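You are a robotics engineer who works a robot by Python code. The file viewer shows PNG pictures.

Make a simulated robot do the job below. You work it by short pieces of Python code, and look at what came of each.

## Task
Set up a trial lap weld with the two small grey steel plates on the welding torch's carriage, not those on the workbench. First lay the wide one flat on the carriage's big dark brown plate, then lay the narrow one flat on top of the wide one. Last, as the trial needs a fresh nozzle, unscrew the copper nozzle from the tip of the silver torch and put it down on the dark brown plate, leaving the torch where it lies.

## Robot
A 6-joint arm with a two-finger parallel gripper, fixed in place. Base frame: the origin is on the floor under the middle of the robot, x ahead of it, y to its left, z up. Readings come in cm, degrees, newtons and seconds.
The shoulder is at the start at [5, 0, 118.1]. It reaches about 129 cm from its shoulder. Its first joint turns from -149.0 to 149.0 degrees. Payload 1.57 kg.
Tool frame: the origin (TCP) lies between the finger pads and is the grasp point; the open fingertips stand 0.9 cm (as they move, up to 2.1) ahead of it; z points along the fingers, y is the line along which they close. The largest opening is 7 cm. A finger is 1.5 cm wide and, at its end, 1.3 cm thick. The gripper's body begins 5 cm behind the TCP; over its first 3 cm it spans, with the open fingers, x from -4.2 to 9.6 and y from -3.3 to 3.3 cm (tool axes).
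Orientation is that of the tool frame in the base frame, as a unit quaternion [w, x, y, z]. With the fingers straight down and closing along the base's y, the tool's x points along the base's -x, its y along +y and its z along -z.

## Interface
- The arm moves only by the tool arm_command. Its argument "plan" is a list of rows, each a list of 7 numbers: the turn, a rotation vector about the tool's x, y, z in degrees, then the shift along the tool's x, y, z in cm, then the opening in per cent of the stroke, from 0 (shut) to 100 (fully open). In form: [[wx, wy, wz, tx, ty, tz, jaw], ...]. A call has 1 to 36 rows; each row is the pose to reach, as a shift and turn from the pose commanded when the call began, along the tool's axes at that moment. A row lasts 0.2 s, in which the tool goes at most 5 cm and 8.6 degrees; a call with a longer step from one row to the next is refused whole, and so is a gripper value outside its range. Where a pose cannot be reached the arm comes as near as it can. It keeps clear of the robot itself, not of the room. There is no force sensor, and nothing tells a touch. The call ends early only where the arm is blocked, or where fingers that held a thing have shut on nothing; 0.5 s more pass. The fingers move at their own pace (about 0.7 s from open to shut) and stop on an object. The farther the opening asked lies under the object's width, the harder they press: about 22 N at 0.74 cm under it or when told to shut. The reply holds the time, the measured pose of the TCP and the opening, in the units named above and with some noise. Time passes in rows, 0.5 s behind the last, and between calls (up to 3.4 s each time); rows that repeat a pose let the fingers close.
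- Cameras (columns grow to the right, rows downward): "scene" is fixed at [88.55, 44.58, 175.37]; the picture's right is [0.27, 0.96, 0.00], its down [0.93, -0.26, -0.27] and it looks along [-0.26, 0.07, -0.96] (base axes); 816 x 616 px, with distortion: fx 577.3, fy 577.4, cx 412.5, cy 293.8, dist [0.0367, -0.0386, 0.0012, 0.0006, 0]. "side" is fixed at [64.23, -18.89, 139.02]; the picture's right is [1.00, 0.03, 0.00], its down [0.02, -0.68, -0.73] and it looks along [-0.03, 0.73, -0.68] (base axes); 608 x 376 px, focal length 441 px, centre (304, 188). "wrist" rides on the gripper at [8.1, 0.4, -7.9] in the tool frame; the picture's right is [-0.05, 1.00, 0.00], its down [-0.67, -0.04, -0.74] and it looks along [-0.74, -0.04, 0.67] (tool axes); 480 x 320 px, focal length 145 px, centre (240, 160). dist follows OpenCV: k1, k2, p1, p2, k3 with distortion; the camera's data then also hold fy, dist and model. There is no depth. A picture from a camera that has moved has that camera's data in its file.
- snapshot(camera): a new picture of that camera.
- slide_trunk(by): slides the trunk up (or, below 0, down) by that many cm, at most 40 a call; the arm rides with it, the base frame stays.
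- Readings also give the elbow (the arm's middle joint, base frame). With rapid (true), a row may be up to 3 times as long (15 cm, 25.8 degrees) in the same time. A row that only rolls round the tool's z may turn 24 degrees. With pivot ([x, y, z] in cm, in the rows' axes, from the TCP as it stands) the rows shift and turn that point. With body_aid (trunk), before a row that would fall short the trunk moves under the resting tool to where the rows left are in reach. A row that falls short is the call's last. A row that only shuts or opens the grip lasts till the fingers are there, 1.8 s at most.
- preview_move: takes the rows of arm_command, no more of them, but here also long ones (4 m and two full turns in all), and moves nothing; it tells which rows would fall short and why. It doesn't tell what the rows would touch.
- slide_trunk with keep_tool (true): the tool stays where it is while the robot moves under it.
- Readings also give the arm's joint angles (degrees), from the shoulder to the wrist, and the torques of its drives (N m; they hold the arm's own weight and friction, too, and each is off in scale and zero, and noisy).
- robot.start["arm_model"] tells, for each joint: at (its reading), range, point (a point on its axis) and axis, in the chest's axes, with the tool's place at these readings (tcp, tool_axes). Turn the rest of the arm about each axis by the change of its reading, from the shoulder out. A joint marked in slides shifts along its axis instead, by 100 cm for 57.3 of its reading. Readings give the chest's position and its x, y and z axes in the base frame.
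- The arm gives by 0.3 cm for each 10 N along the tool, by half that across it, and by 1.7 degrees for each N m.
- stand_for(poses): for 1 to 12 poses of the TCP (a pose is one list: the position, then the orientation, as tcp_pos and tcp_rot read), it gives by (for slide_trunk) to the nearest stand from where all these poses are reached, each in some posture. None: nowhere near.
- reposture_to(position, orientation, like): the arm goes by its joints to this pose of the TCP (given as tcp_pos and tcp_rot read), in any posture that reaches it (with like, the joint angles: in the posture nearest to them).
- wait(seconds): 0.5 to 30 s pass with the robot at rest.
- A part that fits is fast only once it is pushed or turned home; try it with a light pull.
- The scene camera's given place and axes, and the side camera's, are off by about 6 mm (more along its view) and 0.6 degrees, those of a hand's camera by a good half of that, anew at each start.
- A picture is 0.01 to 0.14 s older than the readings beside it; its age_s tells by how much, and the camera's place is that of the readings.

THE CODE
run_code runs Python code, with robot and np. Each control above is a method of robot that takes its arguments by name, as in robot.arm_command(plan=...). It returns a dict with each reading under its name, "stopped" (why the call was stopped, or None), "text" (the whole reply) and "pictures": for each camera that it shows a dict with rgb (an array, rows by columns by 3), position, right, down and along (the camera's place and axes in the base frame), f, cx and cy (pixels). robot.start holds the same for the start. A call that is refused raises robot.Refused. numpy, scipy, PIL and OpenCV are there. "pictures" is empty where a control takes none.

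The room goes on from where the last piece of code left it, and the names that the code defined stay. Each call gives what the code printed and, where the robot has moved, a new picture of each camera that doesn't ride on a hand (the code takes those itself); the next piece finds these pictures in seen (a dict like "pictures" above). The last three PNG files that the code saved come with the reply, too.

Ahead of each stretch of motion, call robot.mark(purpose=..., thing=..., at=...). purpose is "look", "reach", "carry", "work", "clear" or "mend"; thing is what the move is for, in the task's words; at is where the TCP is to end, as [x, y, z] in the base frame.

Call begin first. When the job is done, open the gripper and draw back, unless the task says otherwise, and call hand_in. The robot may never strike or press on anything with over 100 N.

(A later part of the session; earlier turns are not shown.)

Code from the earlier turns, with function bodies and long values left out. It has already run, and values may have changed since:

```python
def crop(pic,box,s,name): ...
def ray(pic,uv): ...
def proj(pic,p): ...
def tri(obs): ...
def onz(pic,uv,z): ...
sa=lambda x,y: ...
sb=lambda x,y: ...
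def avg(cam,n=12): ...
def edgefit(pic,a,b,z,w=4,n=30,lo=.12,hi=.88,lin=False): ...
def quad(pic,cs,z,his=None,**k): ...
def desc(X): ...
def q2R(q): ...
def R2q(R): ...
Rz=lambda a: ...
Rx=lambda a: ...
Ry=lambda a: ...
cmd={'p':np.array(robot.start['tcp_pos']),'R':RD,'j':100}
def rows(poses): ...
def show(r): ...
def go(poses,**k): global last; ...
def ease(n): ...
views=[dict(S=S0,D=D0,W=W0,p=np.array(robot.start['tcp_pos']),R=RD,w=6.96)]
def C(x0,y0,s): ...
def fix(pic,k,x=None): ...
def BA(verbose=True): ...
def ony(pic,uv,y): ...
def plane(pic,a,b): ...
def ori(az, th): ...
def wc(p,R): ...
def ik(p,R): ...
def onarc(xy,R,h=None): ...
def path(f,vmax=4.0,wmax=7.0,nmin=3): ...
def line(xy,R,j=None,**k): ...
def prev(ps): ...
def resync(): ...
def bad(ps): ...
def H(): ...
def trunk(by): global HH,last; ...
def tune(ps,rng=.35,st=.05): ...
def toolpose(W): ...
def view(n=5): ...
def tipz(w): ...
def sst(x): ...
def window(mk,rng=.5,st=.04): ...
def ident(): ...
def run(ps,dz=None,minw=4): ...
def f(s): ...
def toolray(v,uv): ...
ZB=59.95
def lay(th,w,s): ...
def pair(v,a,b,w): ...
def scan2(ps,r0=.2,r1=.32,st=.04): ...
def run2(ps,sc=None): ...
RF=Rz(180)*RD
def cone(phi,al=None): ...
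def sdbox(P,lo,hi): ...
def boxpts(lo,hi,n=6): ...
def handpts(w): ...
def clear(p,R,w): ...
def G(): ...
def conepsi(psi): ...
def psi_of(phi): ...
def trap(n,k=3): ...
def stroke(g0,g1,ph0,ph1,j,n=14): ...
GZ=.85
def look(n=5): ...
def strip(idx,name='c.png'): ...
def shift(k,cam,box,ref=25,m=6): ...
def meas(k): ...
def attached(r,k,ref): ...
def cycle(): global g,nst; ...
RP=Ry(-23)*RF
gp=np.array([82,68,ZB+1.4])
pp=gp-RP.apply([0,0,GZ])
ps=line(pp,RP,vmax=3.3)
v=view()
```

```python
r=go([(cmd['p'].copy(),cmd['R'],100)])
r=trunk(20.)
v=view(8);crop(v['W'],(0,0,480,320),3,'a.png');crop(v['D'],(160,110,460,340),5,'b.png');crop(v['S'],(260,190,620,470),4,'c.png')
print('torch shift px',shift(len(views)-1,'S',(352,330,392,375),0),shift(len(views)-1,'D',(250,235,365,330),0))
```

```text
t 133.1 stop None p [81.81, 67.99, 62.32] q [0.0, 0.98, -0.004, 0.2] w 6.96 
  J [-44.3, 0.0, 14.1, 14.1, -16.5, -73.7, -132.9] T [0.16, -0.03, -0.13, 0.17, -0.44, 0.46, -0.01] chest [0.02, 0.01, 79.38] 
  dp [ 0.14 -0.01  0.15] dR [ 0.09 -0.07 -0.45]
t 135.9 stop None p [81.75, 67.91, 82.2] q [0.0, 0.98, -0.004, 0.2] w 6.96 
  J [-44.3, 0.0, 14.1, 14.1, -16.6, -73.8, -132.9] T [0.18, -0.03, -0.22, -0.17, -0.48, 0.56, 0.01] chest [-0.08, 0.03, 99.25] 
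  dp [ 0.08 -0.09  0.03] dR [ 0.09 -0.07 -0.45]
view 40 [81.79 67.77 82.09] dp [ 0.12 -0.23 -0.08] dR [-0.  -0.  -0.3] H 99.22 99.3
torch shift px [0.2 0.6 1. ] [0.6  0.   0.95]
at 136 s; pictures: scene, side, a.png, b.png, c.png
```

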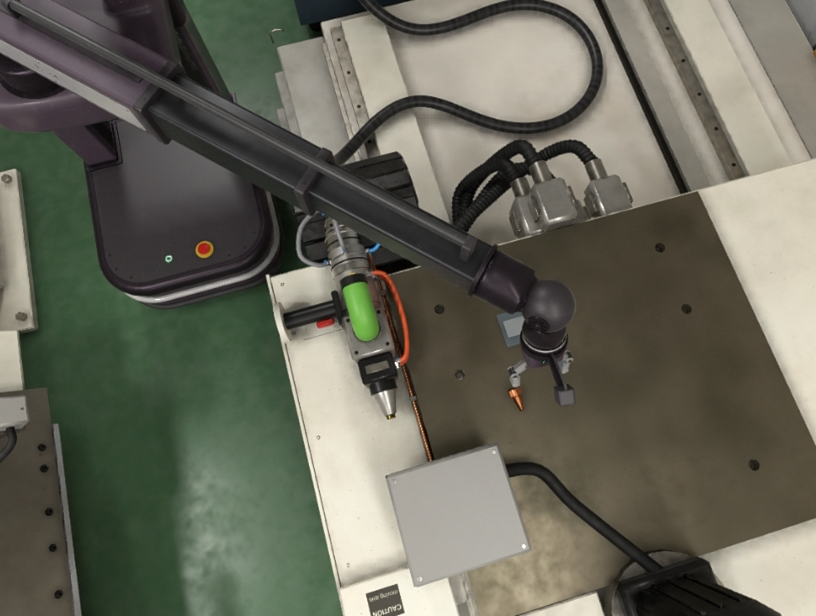

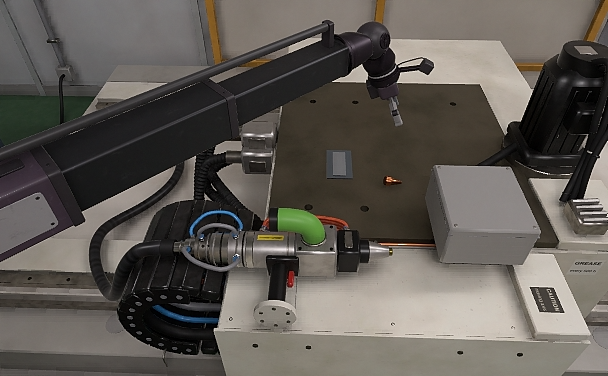

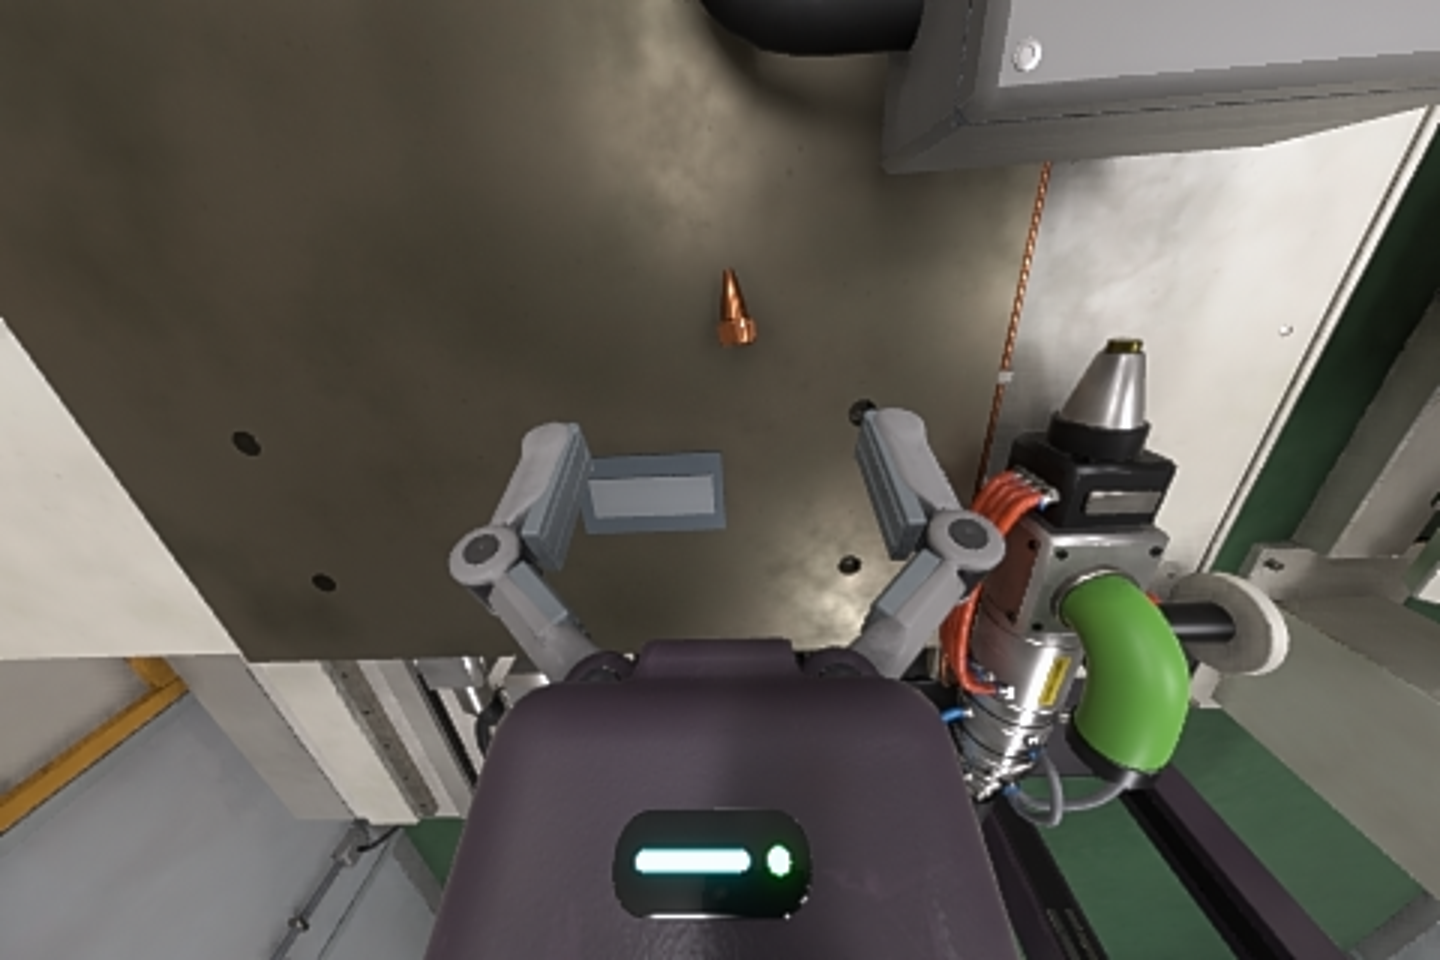

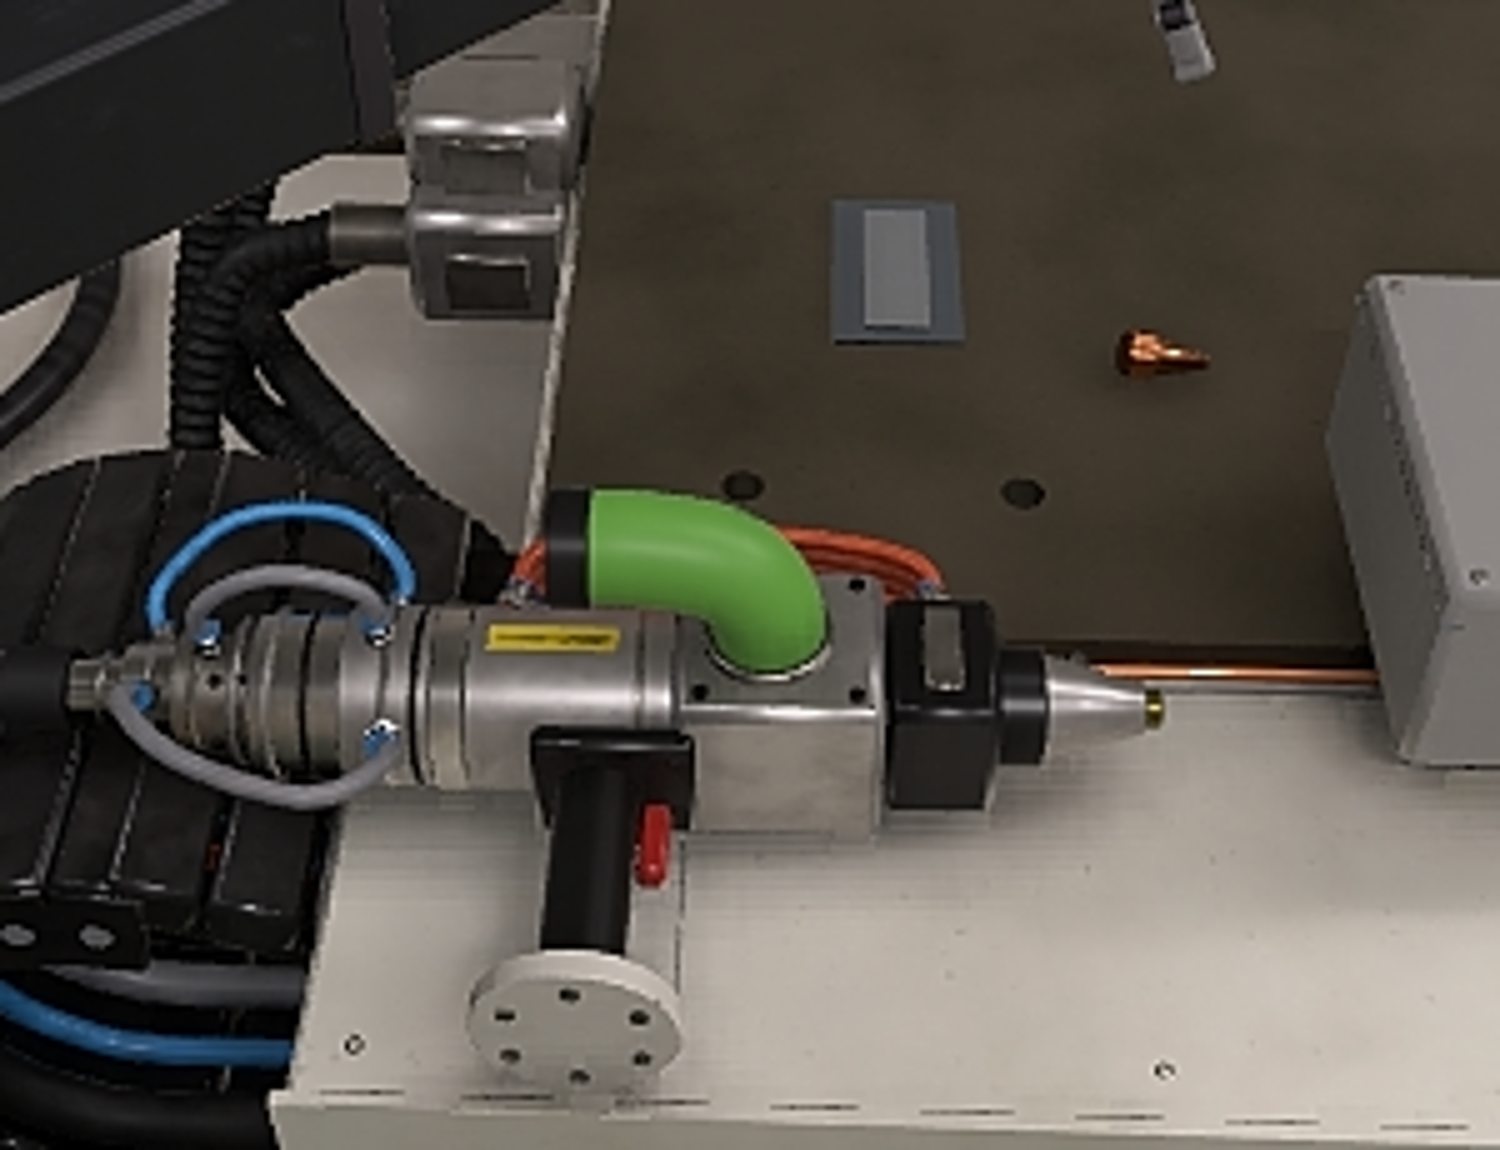

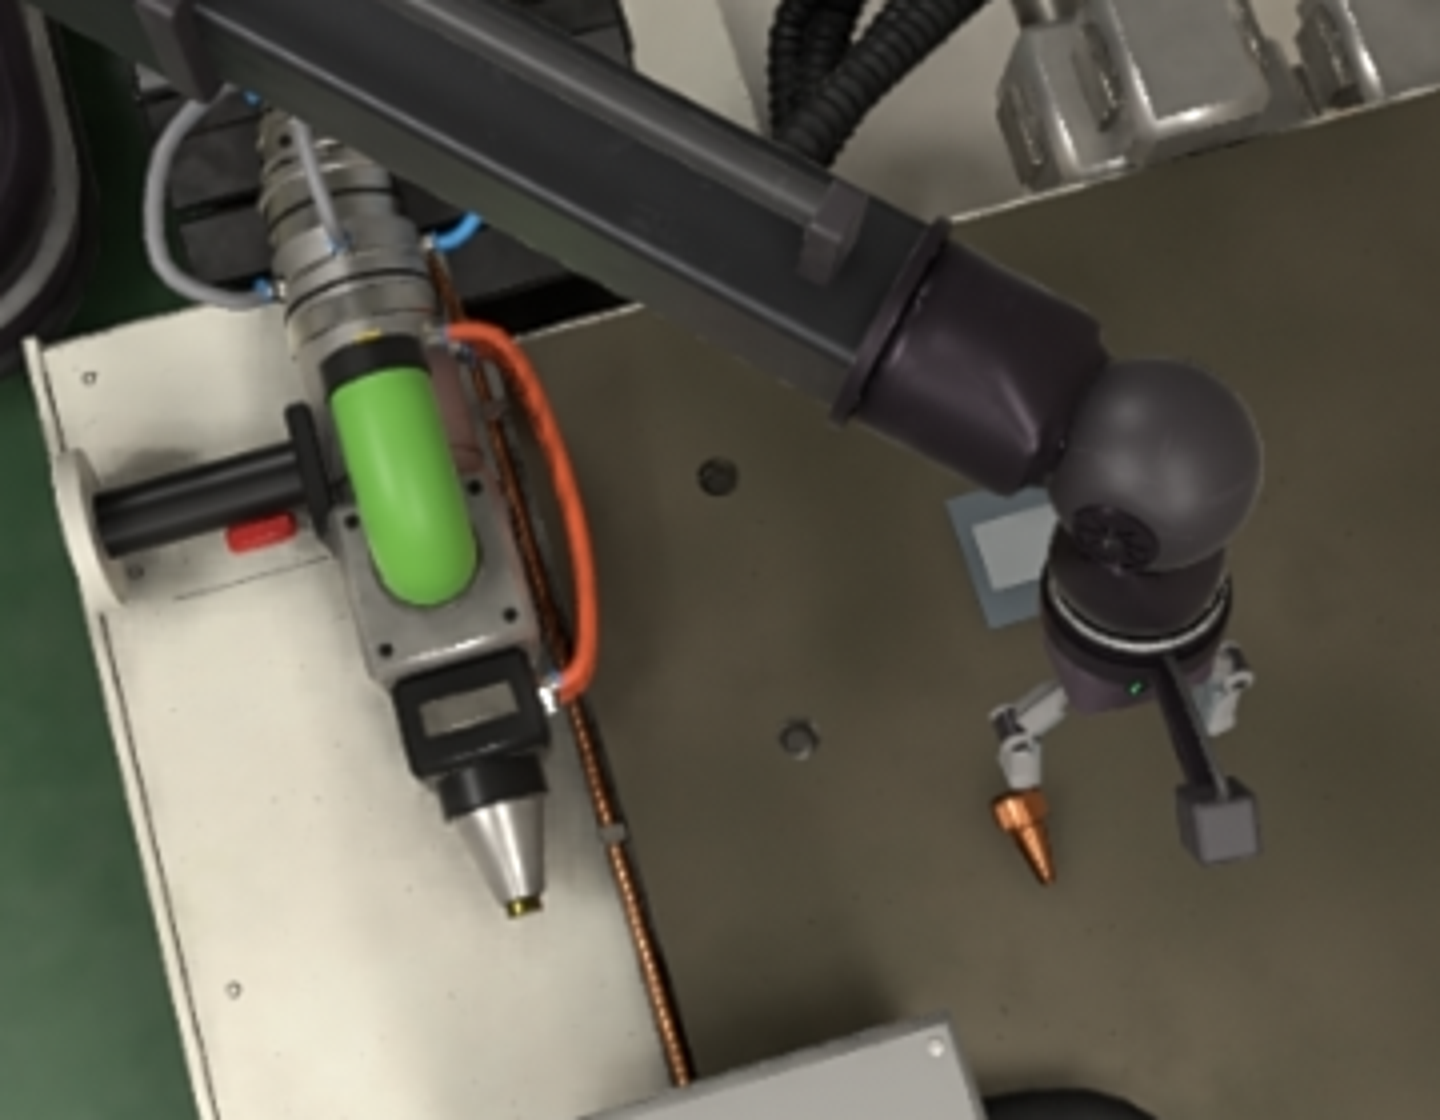

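Request:
hand_in()

```text
Handed in.
```

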